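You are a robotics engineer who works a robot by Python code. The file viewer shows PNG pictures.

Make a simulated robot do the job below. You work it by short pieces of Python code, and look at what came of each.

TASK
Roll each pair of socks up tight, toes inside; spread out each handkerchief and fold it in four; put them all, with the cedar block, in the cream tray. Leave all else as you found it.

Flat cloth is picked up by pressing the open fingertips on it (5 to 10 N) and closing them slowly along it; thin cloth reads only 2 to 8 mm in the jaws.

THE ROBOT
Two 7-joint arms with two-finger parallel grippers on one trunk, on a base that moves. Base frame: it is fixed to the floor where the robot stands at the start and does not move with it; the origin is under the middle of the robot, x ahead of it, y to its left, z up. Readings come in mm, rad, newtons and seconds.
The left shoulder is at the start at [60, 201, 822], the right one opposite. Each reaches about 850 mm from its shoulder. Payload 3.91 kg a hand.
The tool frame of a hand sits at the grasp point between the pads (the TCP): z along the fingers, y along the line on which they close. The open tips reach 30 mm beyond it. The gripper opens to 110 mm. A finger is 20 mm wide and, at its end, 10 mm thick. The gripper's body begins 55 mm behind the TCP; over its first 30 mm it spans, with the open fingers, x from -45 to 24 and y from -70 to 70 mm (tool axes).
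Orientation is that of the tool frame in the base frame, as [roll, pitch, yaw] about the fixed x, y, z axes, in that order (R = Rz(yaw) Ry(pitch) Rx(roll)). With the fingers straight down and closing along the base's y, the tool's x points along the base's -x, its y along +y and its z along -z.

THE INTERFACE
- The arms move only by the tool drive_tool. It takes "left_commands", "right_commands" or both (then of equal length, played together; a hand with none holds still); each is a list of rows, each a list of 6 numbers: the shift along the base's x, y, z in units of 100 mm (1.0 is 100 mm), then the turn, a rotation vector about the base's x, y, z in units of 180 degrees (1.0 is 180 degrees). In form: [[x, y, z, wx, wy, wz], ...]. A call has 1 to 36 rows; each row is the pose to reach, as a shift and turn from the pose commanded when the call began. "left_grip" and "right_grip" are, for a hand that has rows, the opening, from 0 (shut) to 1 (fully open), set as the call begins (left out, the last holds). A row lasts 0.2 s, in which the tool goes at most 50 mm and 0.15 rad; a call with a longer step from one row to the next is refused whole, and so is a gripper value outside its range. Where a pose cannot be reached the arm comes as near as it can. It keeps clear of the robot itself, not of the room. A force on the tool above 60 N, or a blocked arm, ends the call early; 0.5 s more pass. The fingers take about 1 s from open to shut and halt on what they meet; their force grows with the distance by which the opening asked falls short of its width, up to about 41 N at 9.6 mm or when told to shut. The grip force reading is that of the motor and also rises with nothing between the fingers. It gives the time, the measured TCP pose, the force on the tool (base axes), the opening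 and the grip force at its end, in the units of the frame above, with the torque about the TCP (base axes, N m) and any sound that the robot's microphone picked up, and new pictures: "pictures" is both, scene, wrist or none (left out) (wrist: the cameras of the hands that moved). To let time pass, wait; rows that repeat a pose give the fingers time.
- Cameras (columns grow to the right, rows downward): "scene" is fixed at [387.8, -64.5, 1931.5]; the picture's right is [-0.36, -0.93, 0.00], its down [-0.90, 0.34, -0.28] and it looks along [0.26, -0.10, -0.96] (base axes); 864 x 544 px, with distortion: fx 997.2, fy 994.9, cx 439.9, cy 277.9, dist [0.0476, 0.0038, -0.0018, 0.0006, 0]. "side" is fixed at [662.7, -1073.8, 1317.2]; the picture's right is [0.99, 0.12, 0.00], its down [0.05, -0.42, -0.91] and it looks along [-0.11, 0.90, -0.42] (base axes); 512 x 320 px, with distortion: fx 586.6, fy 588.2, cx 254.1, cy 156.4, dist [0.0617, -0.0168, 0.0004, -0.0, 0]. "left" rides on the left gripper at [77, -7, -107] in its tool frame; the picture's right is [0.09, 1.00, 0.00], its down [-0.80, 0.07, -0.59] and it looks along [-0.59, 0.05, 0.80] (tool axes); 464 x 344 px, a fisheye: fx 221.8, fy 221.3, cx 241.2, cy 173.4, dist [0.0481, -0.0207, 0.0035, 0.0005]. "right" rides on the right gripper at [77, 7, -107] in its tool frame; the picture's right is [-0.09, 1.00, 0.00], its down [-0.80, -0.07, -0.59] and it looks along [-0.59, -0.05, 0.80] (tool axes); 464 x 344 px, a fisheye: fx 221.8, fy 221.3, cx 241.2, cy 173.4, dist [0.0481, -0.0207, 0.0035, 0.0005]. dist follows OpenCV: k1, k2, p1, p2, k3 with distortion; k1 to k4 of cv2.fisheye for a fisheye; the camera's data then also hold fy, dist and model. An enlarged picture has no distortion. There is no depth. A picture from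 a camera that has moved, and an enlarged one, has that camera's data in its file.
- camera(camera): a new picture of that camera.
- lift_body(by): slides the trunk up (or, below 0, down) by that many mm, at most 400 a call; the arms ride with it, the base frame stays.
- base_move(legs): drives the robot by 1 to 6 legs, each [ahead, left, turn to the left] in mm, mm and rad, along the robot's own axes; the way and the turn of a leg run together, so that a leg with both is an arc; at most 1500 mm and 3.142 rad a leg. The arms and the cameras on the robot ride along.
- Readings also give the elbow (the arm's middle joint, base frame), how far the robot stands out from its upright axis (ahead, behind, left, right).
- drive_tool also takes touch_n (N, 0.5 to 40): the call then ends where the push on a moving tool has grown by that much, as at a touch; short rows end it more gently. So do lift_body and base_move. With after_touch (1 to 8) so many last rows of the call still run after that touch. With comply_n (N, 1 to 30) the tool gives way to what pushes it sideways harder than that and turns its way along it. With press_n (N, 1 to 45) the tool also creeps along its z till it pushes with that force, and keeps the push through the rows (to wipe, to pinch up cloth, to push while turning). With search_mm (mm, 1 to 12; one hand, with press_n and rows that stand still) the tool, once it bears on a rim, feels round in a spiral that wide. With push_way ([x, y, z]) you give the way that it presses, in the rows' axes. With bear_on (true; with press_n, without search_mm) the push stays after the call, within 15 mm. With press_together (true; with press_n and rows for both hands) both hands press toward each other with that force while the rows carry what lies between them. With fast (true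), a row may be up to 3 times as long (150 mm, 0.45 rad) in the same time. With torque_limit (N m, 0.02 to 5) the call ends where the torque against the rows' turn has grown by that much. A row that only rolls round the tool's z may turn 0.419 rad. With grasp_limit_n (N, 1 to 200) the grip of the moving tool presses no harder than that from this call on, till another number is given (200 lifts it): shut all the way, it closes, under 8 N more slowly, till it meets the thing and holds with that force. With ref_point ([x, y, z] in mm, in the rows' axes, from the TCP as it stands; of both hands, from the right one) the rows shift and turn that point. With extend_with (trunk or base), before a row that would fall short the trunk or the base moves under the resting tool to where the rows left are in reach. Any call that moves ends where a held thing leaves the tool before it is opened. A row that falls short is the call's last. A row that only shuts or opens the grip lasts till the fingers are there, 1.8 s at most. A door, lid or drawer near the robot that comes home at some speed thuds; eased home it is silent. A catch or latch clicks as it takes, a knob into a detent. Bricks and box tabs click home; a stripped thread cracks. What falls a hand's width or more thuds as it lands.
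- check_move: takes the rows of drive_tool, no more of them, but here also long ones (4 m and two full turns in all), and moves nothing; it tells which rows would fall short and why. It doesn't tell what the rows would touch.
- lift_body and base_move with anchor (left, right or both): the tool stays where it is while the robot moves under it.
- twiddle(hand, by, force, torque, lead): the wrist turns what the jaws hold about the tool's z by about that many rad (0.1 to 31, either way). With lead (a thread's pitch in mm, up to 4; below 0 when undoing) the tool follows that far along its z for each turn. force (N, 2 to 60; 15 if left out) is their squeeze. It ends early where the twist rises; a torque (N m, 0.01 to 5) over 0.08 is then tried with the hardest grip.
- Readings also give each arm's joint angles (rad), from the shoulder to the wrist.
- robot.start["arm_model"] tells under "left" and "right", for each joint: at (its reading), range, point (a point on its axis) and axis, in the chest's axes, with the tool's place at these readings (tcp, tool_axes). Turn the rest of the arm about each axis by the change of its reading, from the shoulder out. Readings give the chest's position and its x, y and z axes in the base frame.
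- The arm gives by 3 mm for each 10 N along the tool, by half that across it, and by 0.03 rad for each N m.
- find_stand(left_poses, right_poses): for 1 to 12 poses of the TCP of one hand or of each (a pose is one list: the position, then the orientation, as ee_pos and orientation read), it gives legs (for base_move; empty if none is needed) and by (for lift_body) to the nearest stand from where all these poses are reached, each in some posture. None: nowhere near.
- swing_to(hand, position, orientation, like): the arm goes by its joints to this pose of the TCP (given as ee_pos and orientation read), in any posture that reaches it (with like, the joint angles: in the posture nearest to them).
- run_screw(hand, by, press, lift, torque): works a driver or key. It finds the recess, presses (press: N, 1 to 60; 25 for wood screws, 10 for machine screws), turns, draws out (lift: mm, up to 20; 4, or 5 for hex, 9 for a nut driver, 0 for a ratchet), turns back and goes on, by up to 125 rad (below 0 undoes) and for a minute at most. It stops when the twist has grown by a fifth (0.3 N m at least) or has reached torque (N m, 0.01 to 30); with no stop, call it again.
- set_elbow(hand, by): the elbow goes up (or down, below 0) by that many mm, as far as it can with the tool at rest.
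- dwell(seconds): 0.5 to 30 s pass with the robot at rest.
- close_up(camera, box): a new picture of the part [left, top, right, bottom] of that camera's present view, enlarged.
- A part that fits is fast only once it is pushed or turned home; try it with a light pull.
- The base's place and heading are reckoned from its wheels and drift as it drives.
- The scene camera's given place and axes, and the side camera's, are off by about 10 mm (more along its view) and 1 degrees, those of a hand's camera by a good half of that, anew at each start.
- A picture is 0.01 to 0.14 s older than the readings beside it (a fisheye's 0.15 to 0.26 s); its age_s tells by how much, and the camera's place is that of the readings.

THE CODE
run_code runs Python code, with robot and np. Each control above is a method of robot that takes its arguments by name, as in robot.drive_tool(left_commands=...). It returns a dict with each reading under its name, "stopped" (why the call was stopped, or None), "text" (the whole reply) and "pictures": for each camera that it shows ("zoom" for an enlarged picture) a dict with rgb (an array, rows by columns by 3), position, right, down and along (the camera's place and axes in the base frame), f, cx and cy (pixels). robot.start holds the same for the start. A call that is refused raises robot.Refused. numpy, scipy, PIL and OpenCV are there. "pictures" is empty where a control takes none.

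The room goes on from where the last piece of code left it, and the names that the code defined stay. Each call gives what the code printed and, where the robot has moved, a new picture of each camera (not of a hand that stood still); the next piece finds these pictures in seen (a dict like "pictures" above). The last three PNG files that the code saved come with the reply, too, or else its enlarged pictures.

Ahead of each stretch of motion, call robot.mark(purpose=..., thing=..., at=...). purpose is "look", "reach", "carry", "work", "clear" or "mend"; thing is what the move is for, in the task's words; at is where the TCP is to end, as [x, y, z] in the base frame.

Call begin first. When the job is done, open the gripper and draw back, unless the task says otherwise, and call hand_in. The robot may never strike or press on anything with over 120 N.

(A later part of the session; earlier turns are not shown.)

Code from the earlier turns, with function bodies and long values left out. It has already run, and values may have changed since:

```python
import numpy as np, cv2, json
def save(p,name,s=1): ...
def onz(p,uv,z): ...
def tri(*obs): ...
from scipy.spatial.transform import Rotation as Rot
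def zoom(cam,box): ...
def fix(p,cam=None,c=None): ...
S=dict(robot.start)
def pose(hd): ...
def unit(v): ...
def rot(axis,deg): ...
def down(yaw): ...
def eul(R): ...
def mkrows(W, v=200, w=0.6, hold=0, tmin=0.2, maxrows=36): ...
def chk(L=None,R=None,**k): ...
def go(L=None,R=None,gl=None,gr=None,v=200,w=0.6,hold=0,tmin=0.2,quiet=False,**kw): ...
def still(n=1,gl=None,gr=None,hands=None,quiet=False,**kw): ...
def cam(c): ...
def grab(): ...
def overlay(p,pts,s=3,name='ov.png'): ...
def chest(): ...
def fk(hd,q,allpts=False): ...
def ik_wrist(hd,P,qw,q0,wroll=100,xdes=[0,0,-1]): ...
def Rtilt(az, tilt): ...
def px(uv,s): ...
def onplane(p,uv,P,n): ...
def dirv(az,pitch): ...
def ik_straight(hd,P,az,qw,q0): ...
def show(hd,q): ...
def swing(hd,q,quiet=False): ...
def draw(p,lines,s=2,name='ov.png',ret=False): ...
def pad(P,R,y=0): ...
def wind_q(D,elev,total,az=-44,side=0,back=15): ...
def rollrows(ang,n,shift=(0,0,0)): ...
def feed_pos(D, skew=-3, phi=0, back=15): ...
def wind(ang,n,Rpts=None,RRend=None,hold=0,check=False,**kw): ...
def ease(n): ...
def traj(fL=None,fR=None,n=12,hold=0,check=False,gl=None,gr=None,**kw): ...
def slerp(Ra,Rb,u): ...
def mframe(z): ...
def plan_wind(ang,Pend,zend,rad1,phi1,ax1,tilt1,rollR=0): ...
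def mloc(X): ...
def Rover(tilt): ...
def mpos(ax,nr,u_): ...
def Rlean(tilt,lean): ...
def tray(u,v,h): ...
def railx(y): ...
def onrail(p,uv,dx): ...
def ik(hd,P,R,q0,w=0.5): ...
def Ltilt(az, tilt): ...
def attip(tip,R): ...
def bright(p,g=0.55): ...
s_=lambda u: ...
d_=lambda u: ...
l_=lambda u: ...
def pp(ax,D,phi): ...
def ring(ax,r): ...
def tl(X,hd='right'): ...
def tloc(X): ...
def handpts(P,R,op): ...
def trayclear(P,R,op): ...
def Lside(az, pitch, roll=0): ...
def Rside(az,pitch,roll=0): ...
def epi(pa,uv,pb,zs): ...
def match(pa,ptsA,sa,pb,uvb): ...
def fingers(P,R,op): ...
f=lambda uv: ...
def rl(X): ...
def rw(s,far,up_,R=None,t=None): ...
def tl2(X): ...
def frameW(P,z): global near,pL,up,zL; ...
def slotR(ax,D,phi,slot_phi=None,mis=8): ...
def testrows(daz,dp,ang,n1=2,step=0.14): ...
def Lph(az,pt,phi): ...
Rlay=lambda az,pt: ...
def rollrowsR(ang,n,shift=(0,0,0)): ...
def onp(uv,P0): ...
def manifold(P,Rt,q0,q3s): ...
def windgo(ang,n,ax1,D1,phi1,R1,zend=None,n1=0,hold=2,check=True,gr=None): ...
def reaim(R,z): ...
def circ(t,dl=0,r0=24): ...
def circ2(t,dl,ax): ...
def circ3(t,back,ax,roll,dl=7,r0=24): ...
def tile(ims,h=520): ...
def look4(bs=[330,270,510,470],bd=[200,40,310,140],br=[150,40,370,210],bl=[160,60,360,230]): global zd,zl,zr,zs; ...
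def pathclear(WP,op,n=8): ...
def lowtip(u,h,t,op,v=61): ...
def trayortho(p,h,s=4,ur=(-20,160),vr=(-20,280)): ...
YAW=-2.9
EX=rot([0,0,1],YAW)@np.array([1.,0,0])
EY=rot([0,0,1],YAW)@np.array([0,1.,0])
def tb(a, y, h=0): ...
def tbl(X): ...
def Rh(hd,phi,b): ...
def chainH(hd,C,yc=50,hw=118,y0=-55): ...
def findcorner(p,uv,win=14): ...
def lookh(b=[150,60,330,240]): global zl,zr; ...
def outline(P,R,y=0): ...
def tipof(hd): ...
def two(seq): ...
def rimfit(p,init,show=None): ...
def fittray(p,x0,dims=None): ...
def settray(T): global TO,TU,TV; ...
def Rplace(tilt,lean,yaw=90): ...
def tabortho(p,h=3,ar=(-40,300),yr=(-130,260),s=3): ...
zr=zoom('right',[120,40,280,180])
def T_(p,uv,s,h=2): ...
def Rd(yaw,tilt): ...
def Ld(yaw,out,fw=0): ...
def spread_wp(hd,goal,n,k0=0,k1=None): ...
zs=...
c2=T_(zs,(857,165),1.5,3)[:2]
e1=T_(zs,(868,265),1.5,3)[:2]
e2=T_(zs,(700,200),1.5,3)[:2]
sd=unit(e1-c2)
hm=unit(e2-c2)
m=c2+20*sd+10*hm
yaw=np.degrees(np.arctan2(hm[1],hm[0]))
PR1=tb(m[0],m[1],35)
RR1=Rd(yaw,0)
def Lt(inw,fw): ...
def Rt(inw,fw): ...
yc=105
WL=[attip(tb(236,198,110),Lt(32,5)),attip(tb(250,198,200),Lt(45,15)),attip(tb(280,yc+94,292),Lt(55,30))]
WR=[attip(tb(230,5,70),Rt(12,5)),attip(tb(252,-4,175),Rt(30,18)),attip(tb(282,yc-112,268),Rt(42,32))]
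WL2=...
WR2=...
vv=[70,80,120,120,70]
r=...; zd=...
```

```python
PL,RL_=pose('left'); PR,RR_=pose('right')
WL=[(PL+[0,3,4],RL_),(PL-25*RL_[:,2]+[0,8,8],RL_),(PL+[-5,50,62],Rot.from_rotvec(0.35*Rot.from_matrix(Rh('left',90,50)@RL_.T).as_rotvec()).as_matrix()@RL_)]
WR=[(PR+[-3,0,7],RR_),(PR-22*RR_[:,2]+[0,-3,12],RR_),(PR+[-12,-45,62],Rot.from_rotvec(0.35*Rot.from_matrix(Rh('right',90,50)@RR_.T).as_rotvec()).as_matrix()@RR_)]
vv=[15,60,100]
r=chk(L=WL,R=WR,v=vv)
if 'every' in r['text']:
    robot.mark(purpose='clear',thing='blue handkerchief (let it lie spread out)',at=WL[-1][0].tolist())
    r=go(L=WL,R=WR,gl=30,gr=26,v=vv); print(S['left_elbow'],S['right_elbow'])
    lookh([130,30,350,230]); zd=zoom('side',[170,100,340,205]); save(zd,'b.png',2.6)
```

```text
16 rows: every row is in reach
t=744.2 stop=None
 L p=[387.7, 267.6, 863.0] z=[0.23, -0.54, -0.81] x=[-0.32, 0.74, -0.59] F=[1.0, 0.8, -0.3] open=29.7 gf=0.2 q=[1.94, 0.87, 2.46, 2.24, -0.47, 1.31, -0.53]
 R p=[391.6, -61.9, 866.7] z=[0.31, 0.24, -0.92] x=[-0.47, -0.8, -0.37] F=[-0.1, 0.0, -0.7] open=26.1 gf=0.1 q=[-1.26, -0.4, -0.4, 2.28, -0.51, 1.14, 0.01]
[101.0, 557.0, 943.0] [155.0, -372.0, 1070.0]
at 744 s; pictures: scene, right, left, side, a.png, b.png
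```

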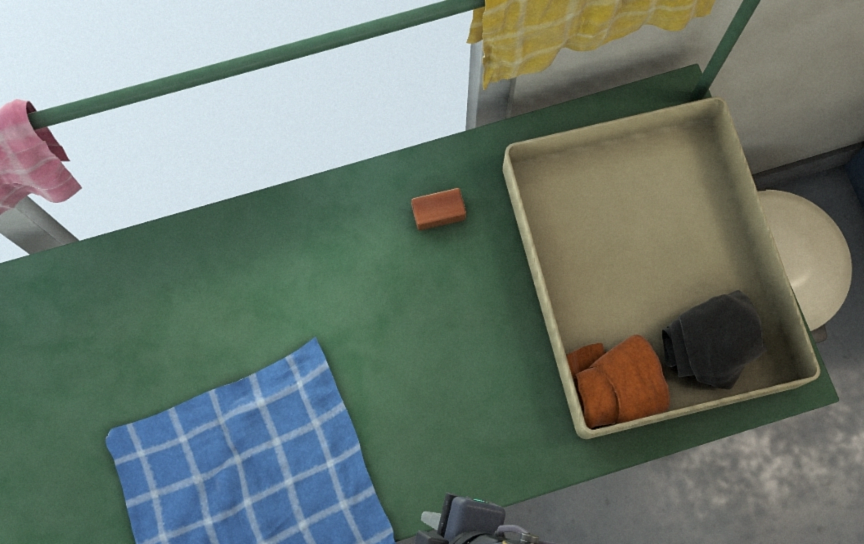

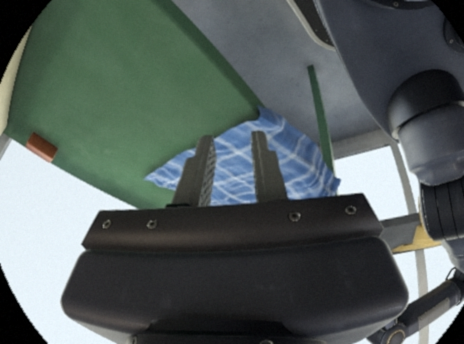

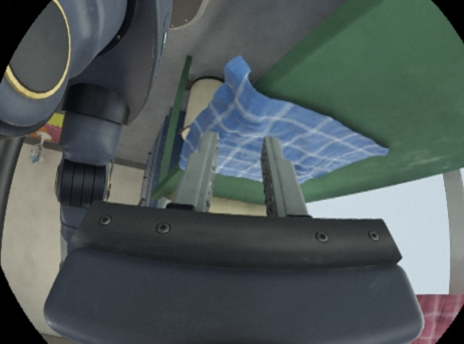

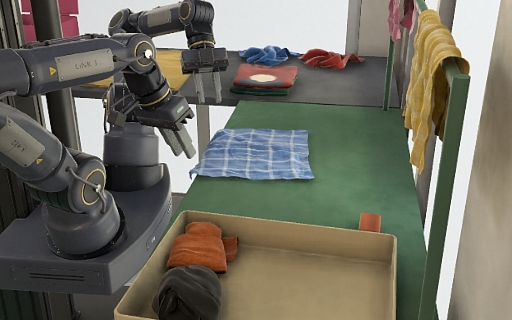

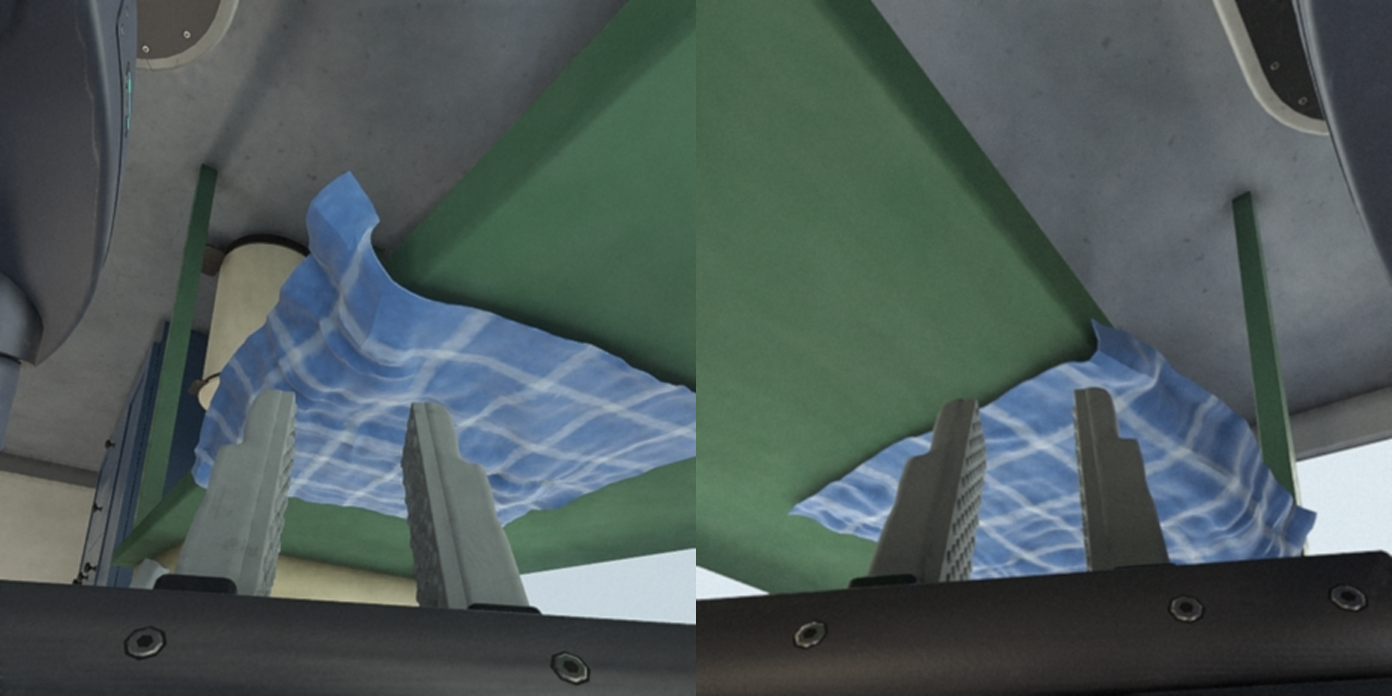

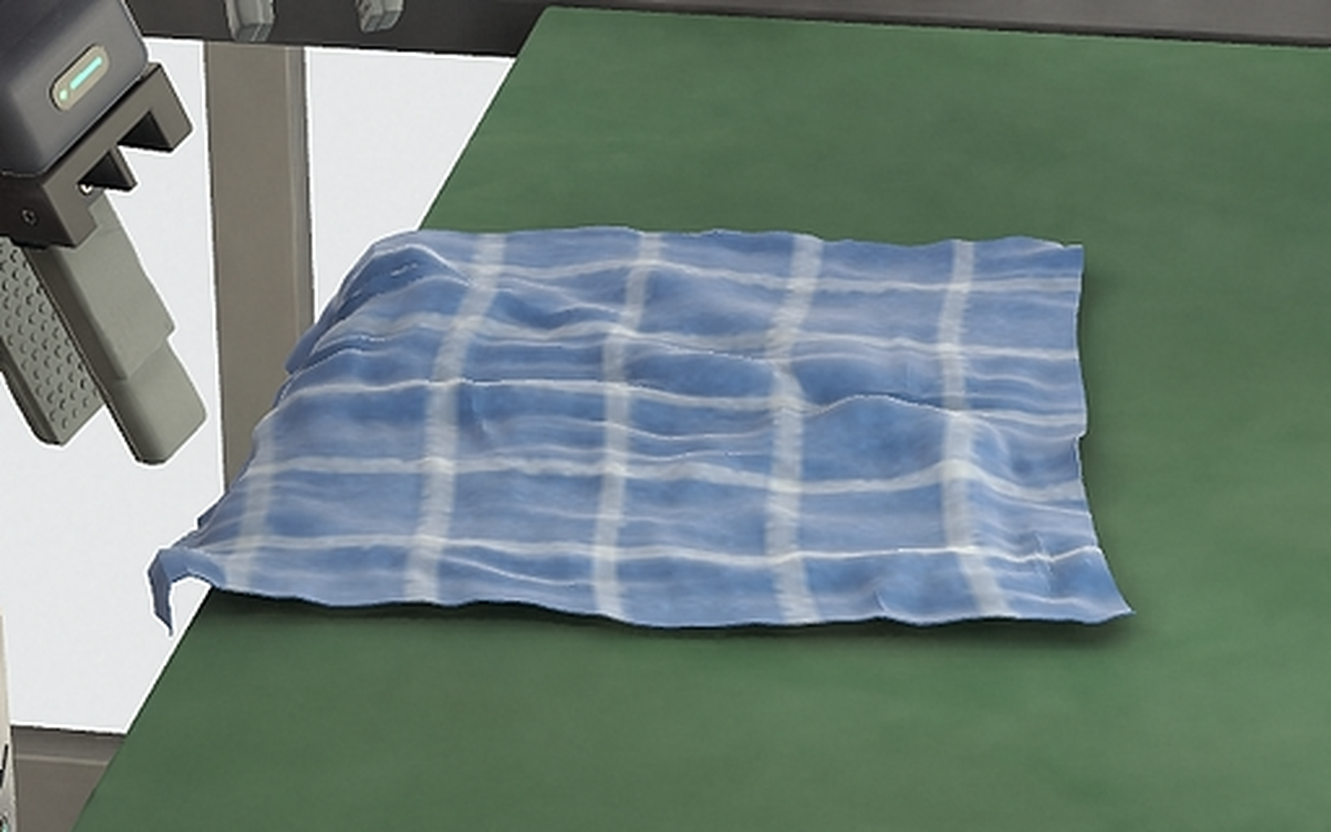

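```python
zl=zoom('left',[205,40,285,120]); zr=zoom('right',[230,85,350,205]); zr2=zoom('right',[235,90,290,145]); zd=zoom('side',[180,135,240,185])
save(tile([zl['rgb'],zr['rgb']],696),'a.png'); save(zd,'b.png',2.4); save(zr2,'c.png',1.5)
ps=cam('scene'); print([tbl(onz(fix(ps),uv,769)) for uv in [(107,432),(316,338),(393,538),(136,543)]])
```

```text
[array([216., 260.,   2.]), array([250.,   3.,   2.]), array([  5., -18.,   2.]), array([ 86., 255.,   2.])]
at 744 s; pictures: a.png, b.png, c.png
```

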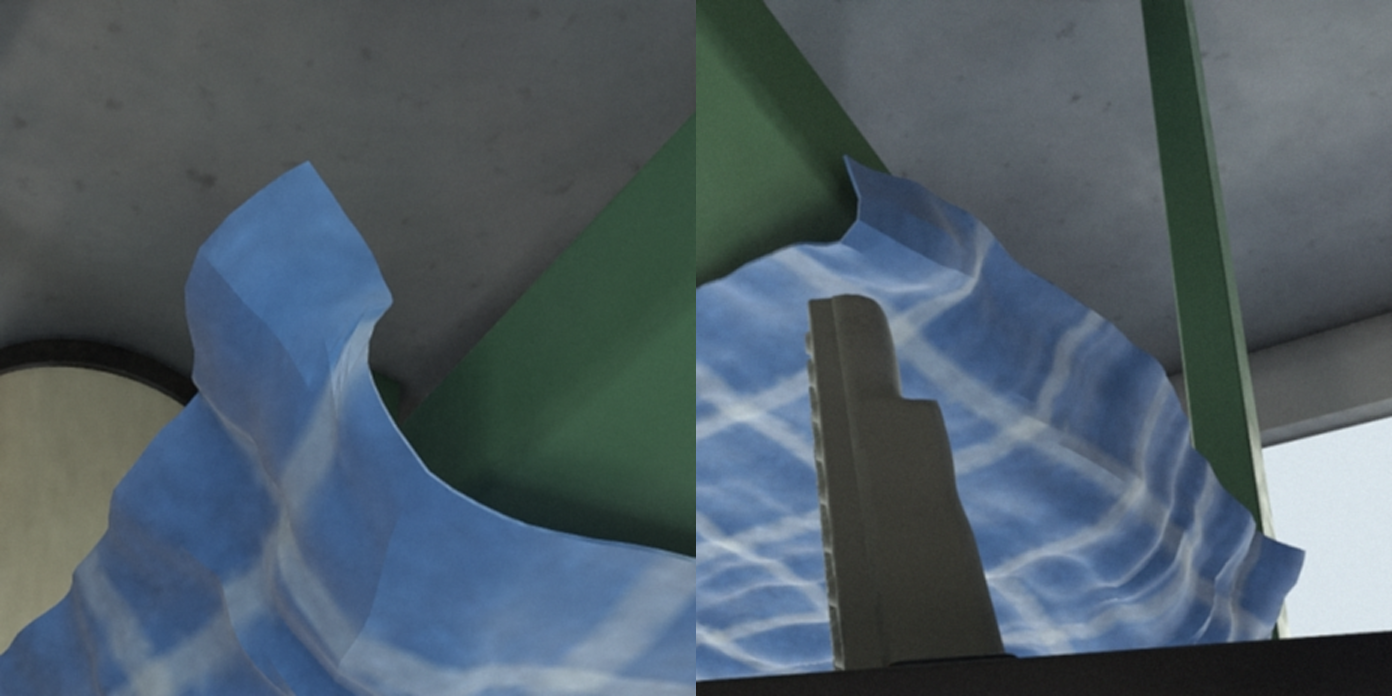

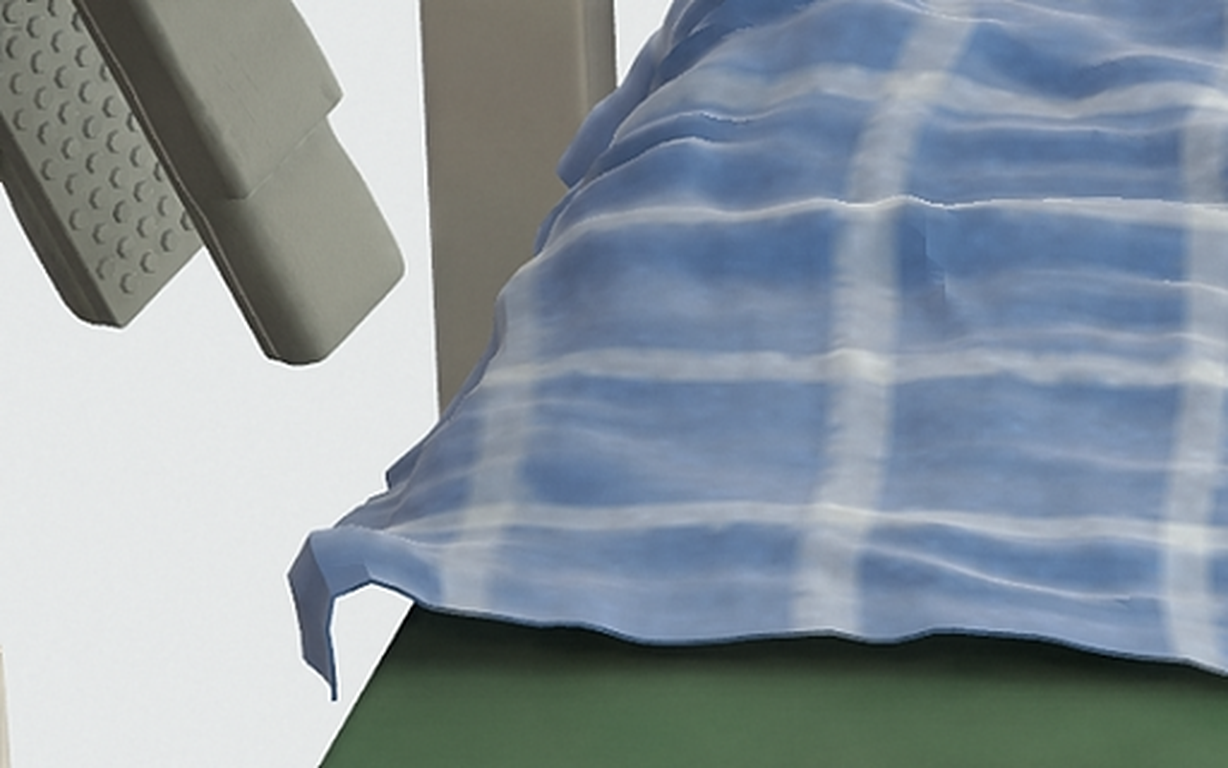

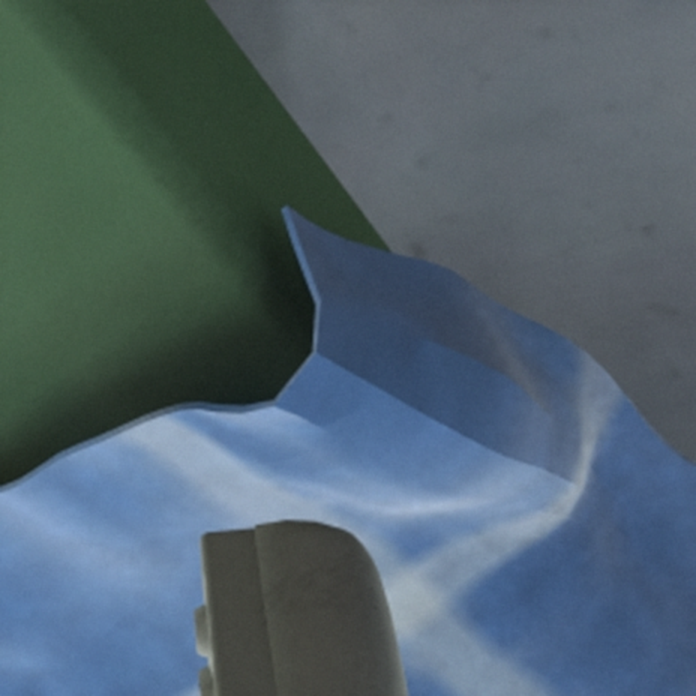

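```python
def TT(*o):
    X,e=tri(*[(fix(p),px(uv,s)) for p,uv,s in o]); return tbl(X),e
print('R tip',TT((zr2,(286,208),1.5),(zd,(334,699),2.4)),'kink',TT((zr2,(315,351),1.5),(zd,(335,596),2.4)),'kink2',TT((zr2,(276,402),1.5),(zd,(371,581),2.4)))
print('L tip',TT((zl,(308,161),1.5),(zr,(1304-696,551),1.5)),'L kink',TT((zl,(392,301),1.5),(zr,(1275-696,600),1.5)),'hem kink',TT((zl,(203,248),1.5),(zr,(1265-696,538),1.5)))
for uv in [(392,301),(370,365),(430,472),(530,525)]: print('L side',tbl(onplane(fix(zl),px(uv,1.5),tb(0,250),EY)))
def foldseq(yc,hw,a0,a1,yf,sk,hw1=None):
    hw1=hw1 or hw
    return [(a0+16,yc,hw,34,108,42,0),(a0+(a1-a0)*.26,yc+(yf-yc)*.2,hw1,78,148,24,sk*.2),(a0+(a1-a0)*.5,(yc+yf)/2,hw1,98,188,0,sk*.5),(a0+(a1-a0)*.74,yc+(yf-yc)*.8,hw1,76,222,-22,sk*.8),(a1-20,yf,hw1,40,243,-38,sk),(a1,yf,hw1,20,250,-45,sk)]
W0=two([(-20,115,140,30,90,48),(-20,115,106,0,90,48)]); W=two(foldseq(115,106,-16,222,131,-17))
r=chk(L=W0['L']+W['L'][:3],R=W0['R']+W['R'][:3],v=110,w=0.7)
for hd,k in (('left','L'),('right','R')):
    q=np.array(S[hd+'_joint angles']); prev=pose(hd)
    for P_,R_ in W0[k]+W[k]:
        rv=Rot.from_matrix(R_@prev[1].T).as_rotvec()
        for u in np.linspace(0,1,7)[1:]:
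            q,e=ik(hd,prev[0]+(P_-prev[0])*u,Rot.from_rotvec(rv*u).as_matrix()@prev[1],q)
        pts=fk(hd,q,True)[2]; print(' ',P_.round(0),q.round(2),round(e,1),pts[3].round(0),pts[5].round(0)); prev=(P_,R_)
```

```text
R tip (array([ -4., -26.,  -2.]), [1.2, 1.2]) kink (array([ -4., -21.,  11.]), [1.0, 1.0]) kink2 (array([  0., -20.,  13.]), [1.1, 1.1])
L tip (array([-27., 233., -38.]), [4.3, 4.3]) L kink (array([-15., 234., -22.]), [4.7, 4.7]) hem kink (array([-25., 212., -37.]), [2.5, 2.5])
L side [-20. 250.  -2.]
L side [-22. 250.   8.]
L side [-14. 250.  18.]
L side [  0. 250.  19.]
42 rows: every row is in reach
  [402. 276. 819.] [ 2.02  0.53  1.99  2.16 -0.1   1.24  0.03] 0.0 [ 118.  502. 1042.] [409. 413. 972.]
  [400. 242. 789.] [ 1.9   0.48  1.88  2.27 -0.09  1.06  0.02] 0.0 [ 141.  499. 1052.] [407. 379. 942.]
  [427. 243. 820.] [1.49 0.47 1.51 2.04 0.03 1.31 0.2 ] 0.0 [ 203.  505. 1051.] [477. 393. 951.]
  [473. 249. 851.] [1.17 0.7  1.16 1.78 0.28 1.56 0.73] 0.0 [276. 535. 994.] [554. 432. 896.]
  [515. 254. 865.] [1.22 0.63 1.01 1.85 0.64 1.39 1.21] 0.0 [ 260.  527. 1013.] [526. 459. 865.]
  [559. 254. 851.] [1.13 0.42 0.87 1.89 0.75 1.13 1.76] 0.0 [ 250.  481. 1068.] [512. 447. 902.]
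  [598. 251. 823.] [0.85 0.39 0.69 1.79 0.49 0.97 2.33] 0.0 [ 276.  454. 1082.] [549. 416. 936.]
  [619. 248. 807.] [0.68 0.43 0.6  1.71 0.32 0.94 2.59] 0.0 [ 301.  445. 1080.] [576. 395. 943.]
  [386. -44. 819.] [-1.15 -0.36 -0.86  2.38  0.12  0.85  0.28] 0.0 [ 145. -355. 1082.] [ 379. -181.  972.]
  [387. -10. 789.] [-1.34 -0.16 -1.05  2.45  0.35  0.66  0.06] 0.0 [ 180. -310. 1116.] [ 381. -147.  942.]
  [414. -14. 820.] [-1.18  0.17 -1.18  2.23  0.73  1.17 -0.19] 0.0 [ 214. -211. 1152.] [ 448. -168.  951.]
  [467. -18. 851.] [-0.68  0.56 -0.99  2.01  1.1   1.81  0.05] 0.0 [ 333. -138. 1129.] [ 528. -209.  896.]
  [519. -19. 865.] [-0.61  0.61 -1.    2.09  1.48  1.82  0.7 ] 0.0 [ 351. -137. 1120.] [ 508. -223.  865.]
  [573. -14. 851.] [-0.82  0.57 -1.14  2.09  1.61  1.43  1.43] 0.0 [ 316. -117. 1135.] [ 506. -201.  902.]
  [618.  -9. 823.] [-0.93  0.71 -1.23  1.9   1.48  1.25  2.  ] 0.0 [ 324.  -68. 1123.] [ 553. -168.  936.]
  [640.  -8. 807.] [-0.92  0.81 -1.24  1.79  1.4   1.24  2.21] 0.0 [ 340.  -42. 1107.] [ 583. -150.  943.]
at 744 s; pictures: scene, side
```

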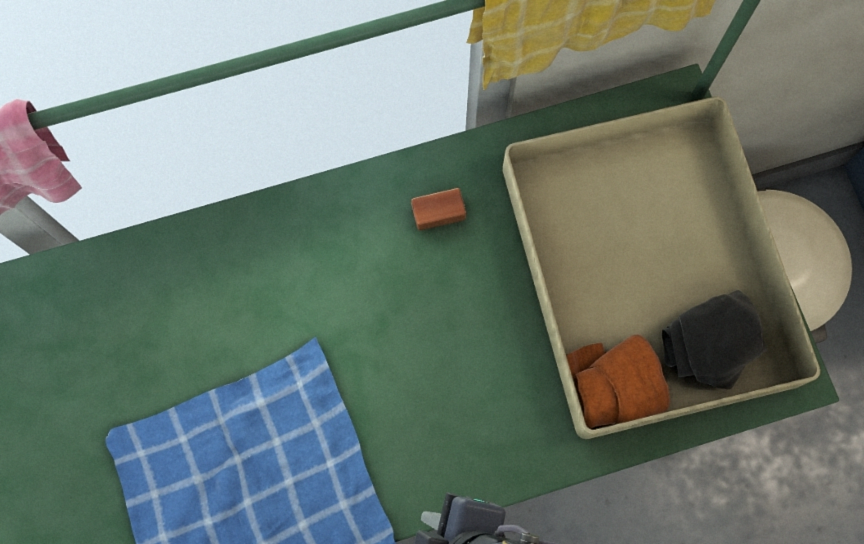

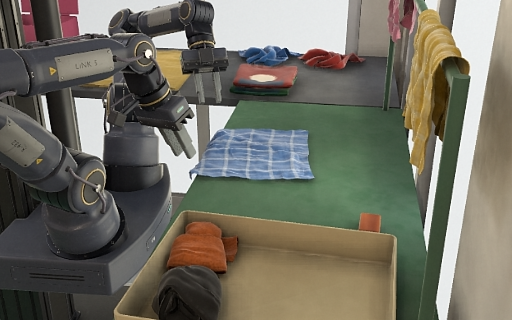

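```python
cL0=np.array([-52,243.]); cR0=np.array([-18,-22.]); cL1=np.array([-27,250.]); cR1=np.array([-32,-17.])
th=np.arctan2(*(cL1-cR1)[::-1])-np.arctan2(*(cL0-cR0)[::-1]); M=np.array([[np.cos(th),-np.sin(th)],[np.sin(th),np.cos(th)]]); print(np.degrees(th))
tf=lambda p:M@(np.array(p,float)-(cL0+cR0)/2)+(cL1+cR1)/2
pl0=np.array([22,234.]); pr0=np.array([34,-2.]); pl1=tf(pl0)+[0,2]; pr1=tf(pr0)-[0,2]; print(pl1,pr1)
def lowc(hd,p,h,op=44,b=50):
    s=1 if hd=='left' else -1; d=op/2+10
    return attip(tb(p[0],p[1]-s*d*np.sin(np.radians(b)),h+d*np.cos(np.radians(b))),Rh(hd,90,b))
WL=[lowc('left',pl0+[-5,8],28),lowc('left',pl0,3.5)]; WR=[lowc('right',pr0+[-5,-8],28),lowc('right',pr0,3.5)]
r=chk(L=WL+[lowc('left',pl1,2)],R=WR+[lowc('right',pr1,2)],v=[100,50,30],w=0.7)
if 'every' in r['text']:
    robot.mark(purpose='work',thing='blue handkerchief (smooth it and slide it straight)',at=lowc('left',pl1,2)[0].tolist())
    r=go(L=WL,R=WR,gl=44,gr=44,v=[100,50],w=0.7)
    r=still(5,hands=['left','right'],press_n=3,push_way=[0,0,-1])
    print(tbl(tipof('left')),tbl(tipof('right')))
```

```text
-8.384042952780614
[ 44.898067   232.36912499] [22.35925096 -6.85842818]
27 rows: every row is in reach
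t=748.7 stop=None
 L p=[441.3, 227.4, 815.0] z=[-0.03, -0.64, -0.77] x=[-1.0, 0.05, -0.0] F=[1.7, 1.6, 3.8] open=43.6 gf=0.1 q=[1.69, 0.39, 1.78, 2.14, -0.04, 1.07, 0.08]
 R p=[442.2, 1.0, 814.9] z=[0.04, 0.64, -0.76] x=[-1.0, 0.06, -0.0] F=[-1.7, -1.3, 5.3] open=43.6 gf=0.0 q=[-1.1, 0.05, -0.86, 2.24, 0.52, 0.8, -0.05]
t=750.0 stop=None
 L p=[441.2, 227.3, 815.1] z=[-0.03, -0.64, -0.77] x=[-1.0, 0.05, -0.0] F=[2.0, 1.1, 2.3] open=43.6 gf=0.0 q=[1.69, 0.39, 1.78, 2.15, -0.04, 1.07, 0.08]
 R p=[442.1, 1.3, 815.1] z=[0.04, 0.64, -0.77] x=[-1.0, 0.06, -0.0] F=[-0.9, -0.9, 2.2] open=43.9 gf=0.0 q=[-1.11, 0.04, -0.86, 2.24, 0.51, 0.8, -0.04]
[ 22. 209.  25.] [34. 22. 25.]
at 750 s; pictures: scene, right, left, side
```

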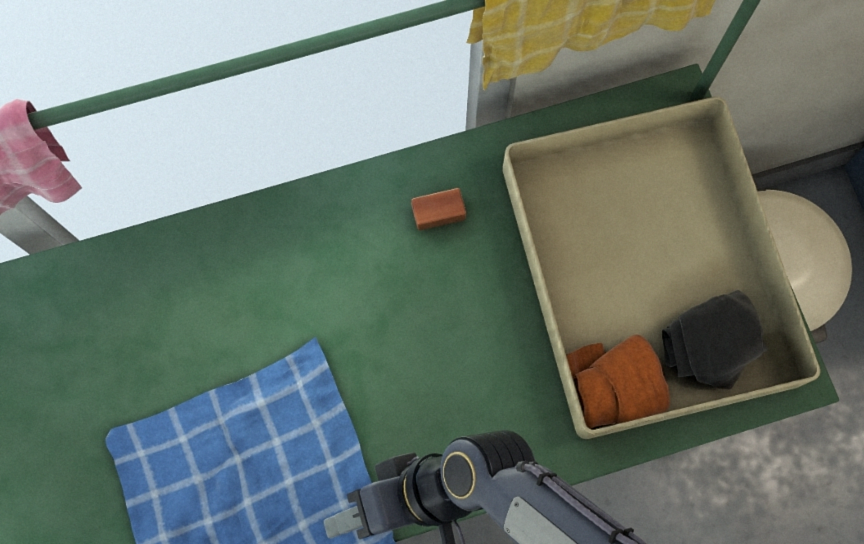

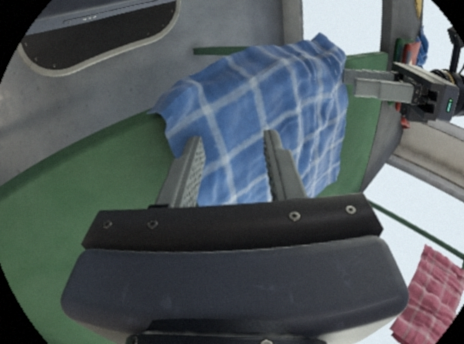

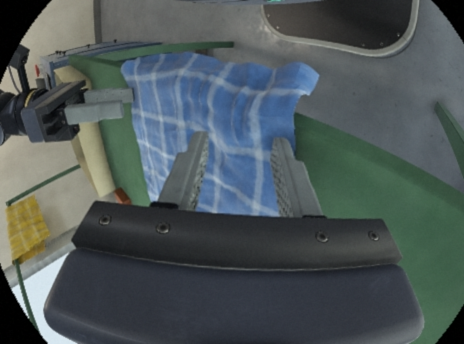

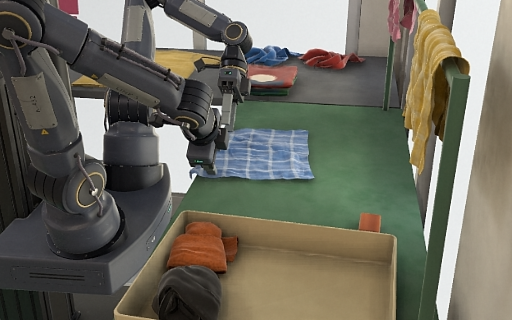

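```python
PL,RL_=pose('left'); PR,RR_=pose('right')
dL=pl1-pl0; dR=pr1-pr0
r=go(L=[(PL+dL[0]*EX+(dL[1]+2)*EY,RL_)],R=[(PR+dR[0]*EX+dR[1]*EY,RR_)],v=25,press_n=3,push_way=[0,0,-1],quiet=True)
PL,RL_=pose('left'); PR,RR_=pose('right')
WL=[(PL+[0,2,16],RL_),attip(tb(-5,250,42),Rh('left',90,50))]; WR=[(PR+[0,-2,16],RR_),attip(tb(-12,-18,42),Rh('right',90,50))]
r=go(L=WL,R=WR,gl=58,gr=58,v=[60,90])
lookh([130,50,350,230]); zd=zoom('side',[170,100,340,205]); save(zd,'b.png',2.6)
```

```text
t=753.4 stop=None
 L p=[416.2, 269.4, 830.9] z=[-0.03, -0.64, -0.77] x=[-1.0, 0.05, -0.0] F=[1.6, 0.4, -0.2] open=57.8 gf=0.0 q=[1.96, 0.49, 2.0, 2.12, -0.1, 1.24, 0.08]
 R p=[393.8, -36.4, 831.1] z=[0.03, 0.64, -0.77] x=[-1.0, 0.05, -0.0] F=[-0.7, 0.1, -0.2] open=57.8 gf=0.1 q=[-1.05, -0.28, -0.72, 2.34, 0.16, 0.88, 0.28]
at 754 s; pictures: scene, right, left, side, a.png, b.png
```

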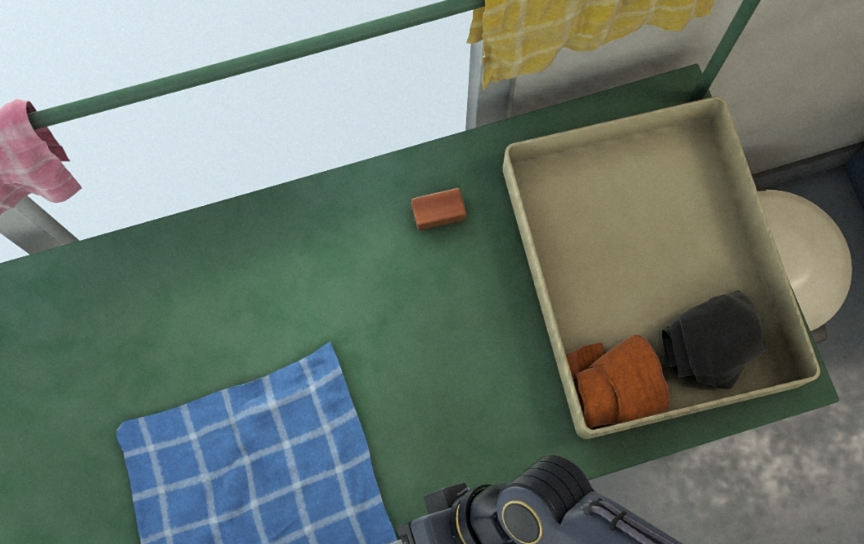

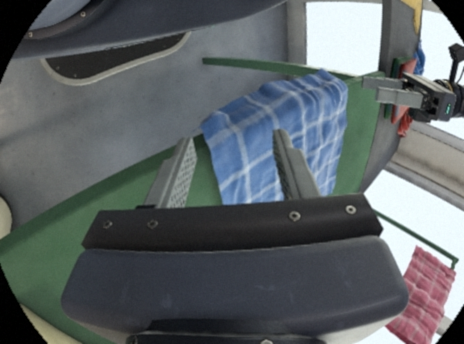

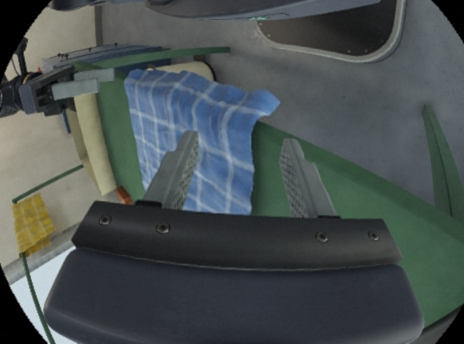

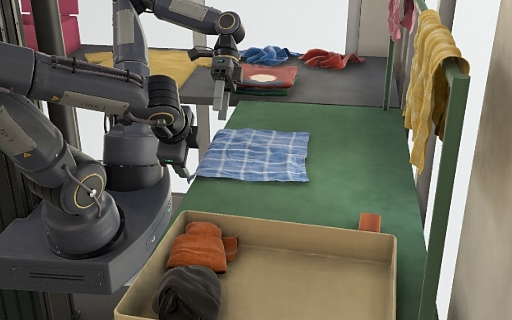

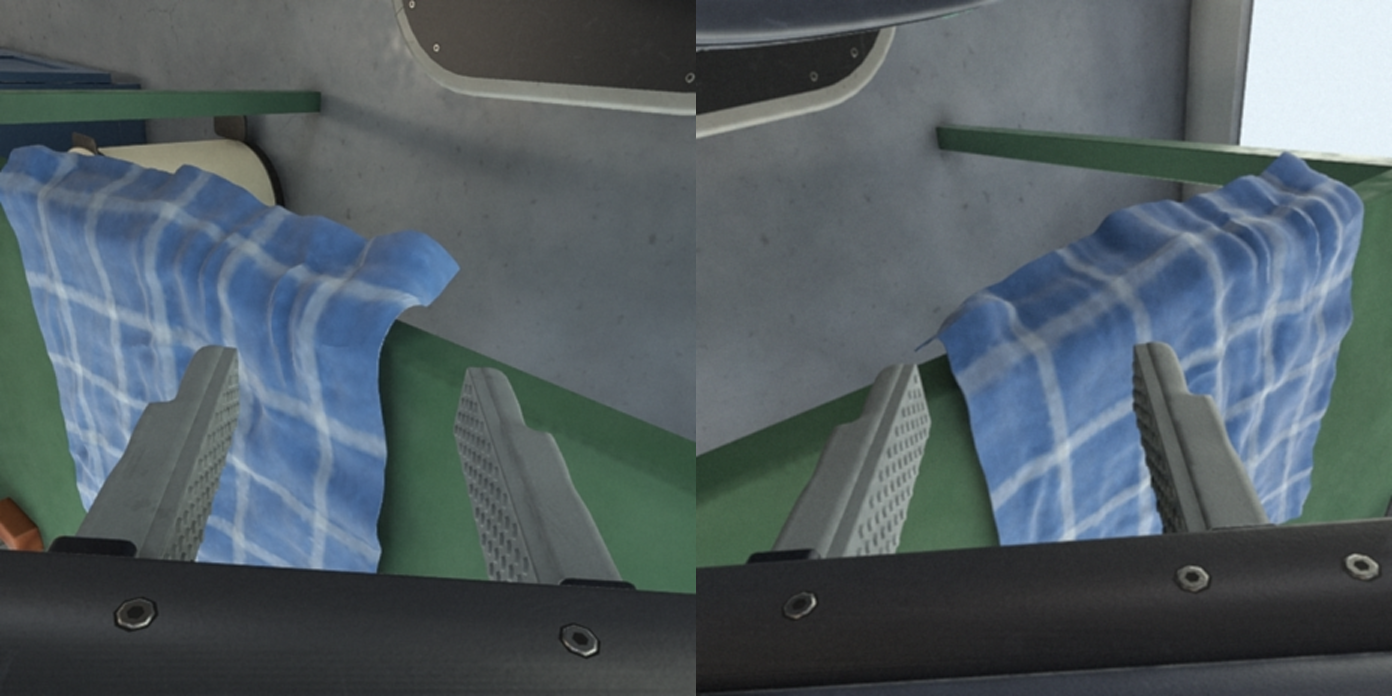

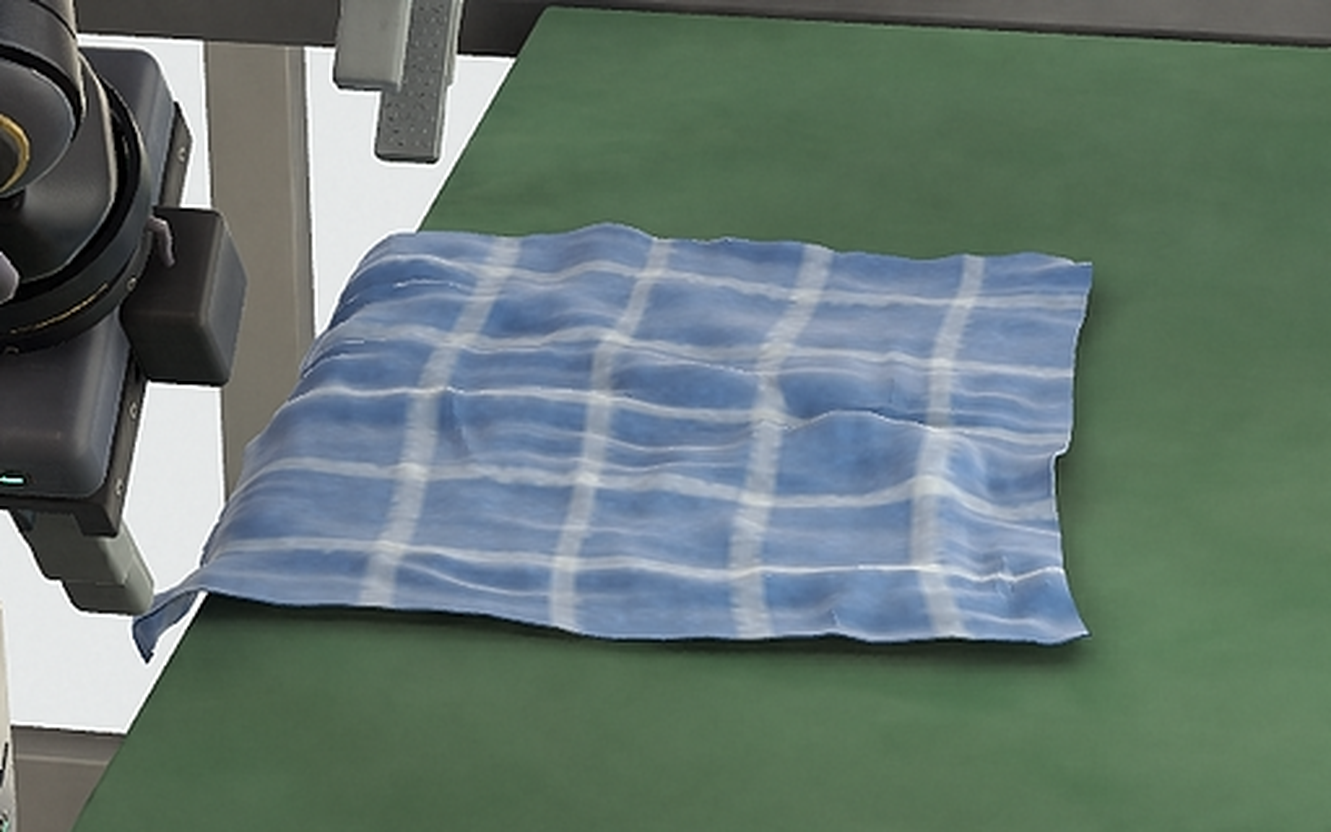

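```python
ps=cam('scene'); print([tbl(onz(fix(ps),uv,769)) for uv in [(117,424),(331,342)]])
print('R tip',TT((zr,(915-696,350),1.5),(zd,(149,661),2.6)),'R edge',TT((zr,(937-696,337),1.5),(zd,(165,630),2.6)))
print('L tip',TT((zl,(460,267),1.5),(zr,(1286-696,152),1.5)))
for y0 in (238,246):
  print(y0,[tbl(onplane(fix(zl),px(uv,1.5),tb(0,y0),EY)).tolist() for uv in [(460,267),(428,305),(400,313),(384,345),(378,400),(385,470)]])
print([tbl(onplane(fix(zr),px((u-696,v),1.5),tb(0,-24),EY)).tolist() for u,v in [(915,350),(937,337),(950,365),(968,400),(975,450)]])
for ph,b in ((55,48),(45,50),(65,50)):
    chk(L=[attip(tb(-22,250,20),Rh('left',ph,b)),attip(tb(-17,222,-12),Rh('left',ph,b))],w=1)
    chk(R=[attip(tb(-22,-20,20),Rh('right',ph,b)),attip(tb(-15,0,-8),Rh('right',ph,b))],w=1)
```

```text
[array([221., 247.,   2.]), array([240., -12.,   2.])]
R tip (array([-10., -26., -11.]), [0.8, 0.8]) R edge (array([-10., -17.,  -8.]), [1.8, 1.8])
L tip (array([-22., 233., -38.]), [3.8, 3.8])
238 [[-21.0, 238.0, -28.0], [-12.0, 238.0, -12.0], [-13.0, 238.0, 4.0], [-4.0, 238.0, 10.0], [16.0, 238.0, 10.0], [50.0, 238.0, -1.0]]
246 [[-26.0, 246.0, -13.0], [-18.0, 246.0, 2.0], [-19.0, 246.0, 16.0], [-11.0, 246.0, 22.0], [7.0, 246.0, 21.0], [39.0, 246.0, 11.0]]
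[[-8.0, -24.0, -15.0], [-18.0, -24.0, 3.0], [-10.0, -24.0, 8.0], [0.0, -24.0, 15.0], [20.0, -24.0, 14.0]]
11 rows: every row is in reach
11 rows: right hand would fall short: row 6, 7, 8, 9, 10, 11 (row 6: the arm would meet the robot's body; short by 7.0 mm and 0.087 rad; the last pose is in reach with the trunk moved by -50.0 mm; with extend_with the robot looks for a place from which the rows are in reach)
13 rows: every row is in reach
13 rows: right hand would fall short: row 6, 7, 8, 9, 10, 11, 12, 13 (row 6: the arm would meet the robot's body; short by 5.0 mm and 0.122 rad; the last pose is in reach with the trunk moved by -100.0 mm; with extend_with the robot looks for a place from which the rows are in reach)
8 rows: every row is in reach
8 rows: right hand would fall short: row 6, 8 (row 6: the arm would meet the robot's body; short by 14.0 mm and 0.0 rad; the last pose is in reach with the trunk moved by -50.0 mm; with extend_with the robot looks for a place from which the rows are in reach)
at 754 s; pictures: scene, side
```

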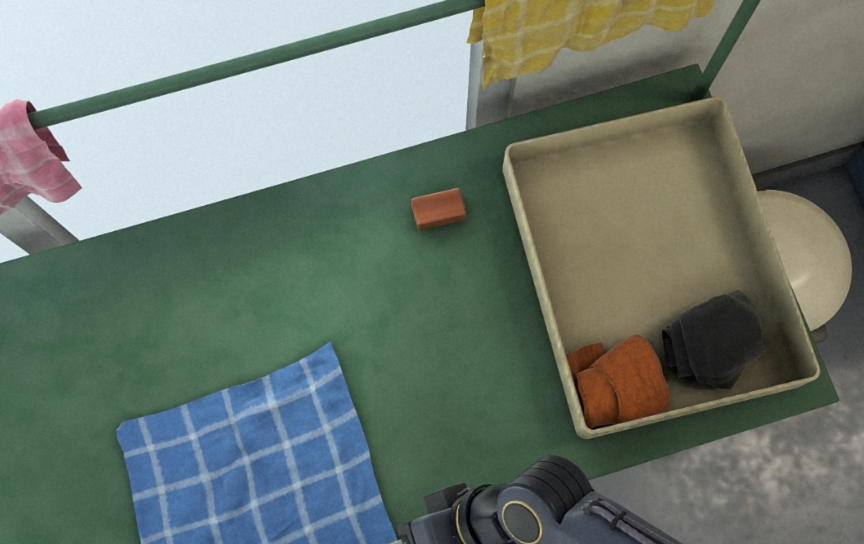

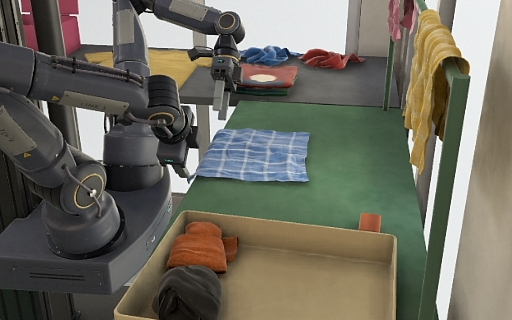

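```python
p0_=np.array([150,232.])
WL=[lowc('left',(80,240),24,58),lowc('left',p0_+[-5,2],20,58),lowc('left',p0_,4.5,58)]
r=chk(L=WL,v=[120,120,45])
if 'every' in r['text']:
    robot.mark(purpose='work',thing='blue handkerchief (slide its left side straight)',at=(WL[-1][0]+22*EX).tolist())
    r=go(L=WL,v=[120,120,45],quiet=True)
    r=still(3,hands=['left'],press_n=5,push_way=[0,0,-1],quiet=True)
    PL,RL_=pose('left')
    r=go(L=[(PL+23*EX+2*EY,RL_)],v=30,press_n=5,push_way=[0,0,-1])
    PL,RL_=pose('left')
    r=go(L=[(PL+[-3,2,18],RL_),attip(tb(60,245,52),Rh('left',90,50)),attip(tb(-16,250,34),Rh('left',90,50))],v=[70,150,110])
    lookh([130,50,350,230]); zd=zoom('side',[170,100,340,205]); save(zd,'b.png',2.6)
```

```text
10 rows: every row is in reach
t=758.7 stop=None
 L p=[591.1, 213.9, 819.1] z=[-0.03, -0.64, -0.77] x=[-1.0, 0.05, 0.0] F=[-0.6, 0.4, 6.4] open=57.1 gf=0.1 q=[0.84, 0.62, 1.12, 1.65, -0.22, 1.17, 0.23]
 R p=[394.1, -36.5, 831.1] z=[0.03, 0.64, -0.77] x=[-1.0, 0.05, -0.0] F=[-0.8, -0.3, -0.2] open=57.8 gf=0.0 q=[-1.05, -0.28, -0.72, 2.34, 0.16, 0.88, 0.28]
t=761.5 stop=None
 L p=[406.7, 270.2, 822.0] z=[-0.03, -0.64, -0.77] x=[-1.0, 0.05, 0.0] F=[1.6, 0.6, -0.2] open=57.8 gf=0.0 q=[2.02, 0.49, 2.02, 2.16, -0.1, 1.23, 0.04]
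 R p=[393.9, -36.3, 831.2] z=[0.03, 0.64, -0.77] x=[-1.0, 0.05, -0.0] F=[-0.3, -0.1, -0.3] open=57.8 gf=0.0 q=[-1.05, -0.28, -0.72, 2.33, 0.16, 0.88, 0.28]
at 762 s; pictures: scene, left, side, a.png, b.png
```

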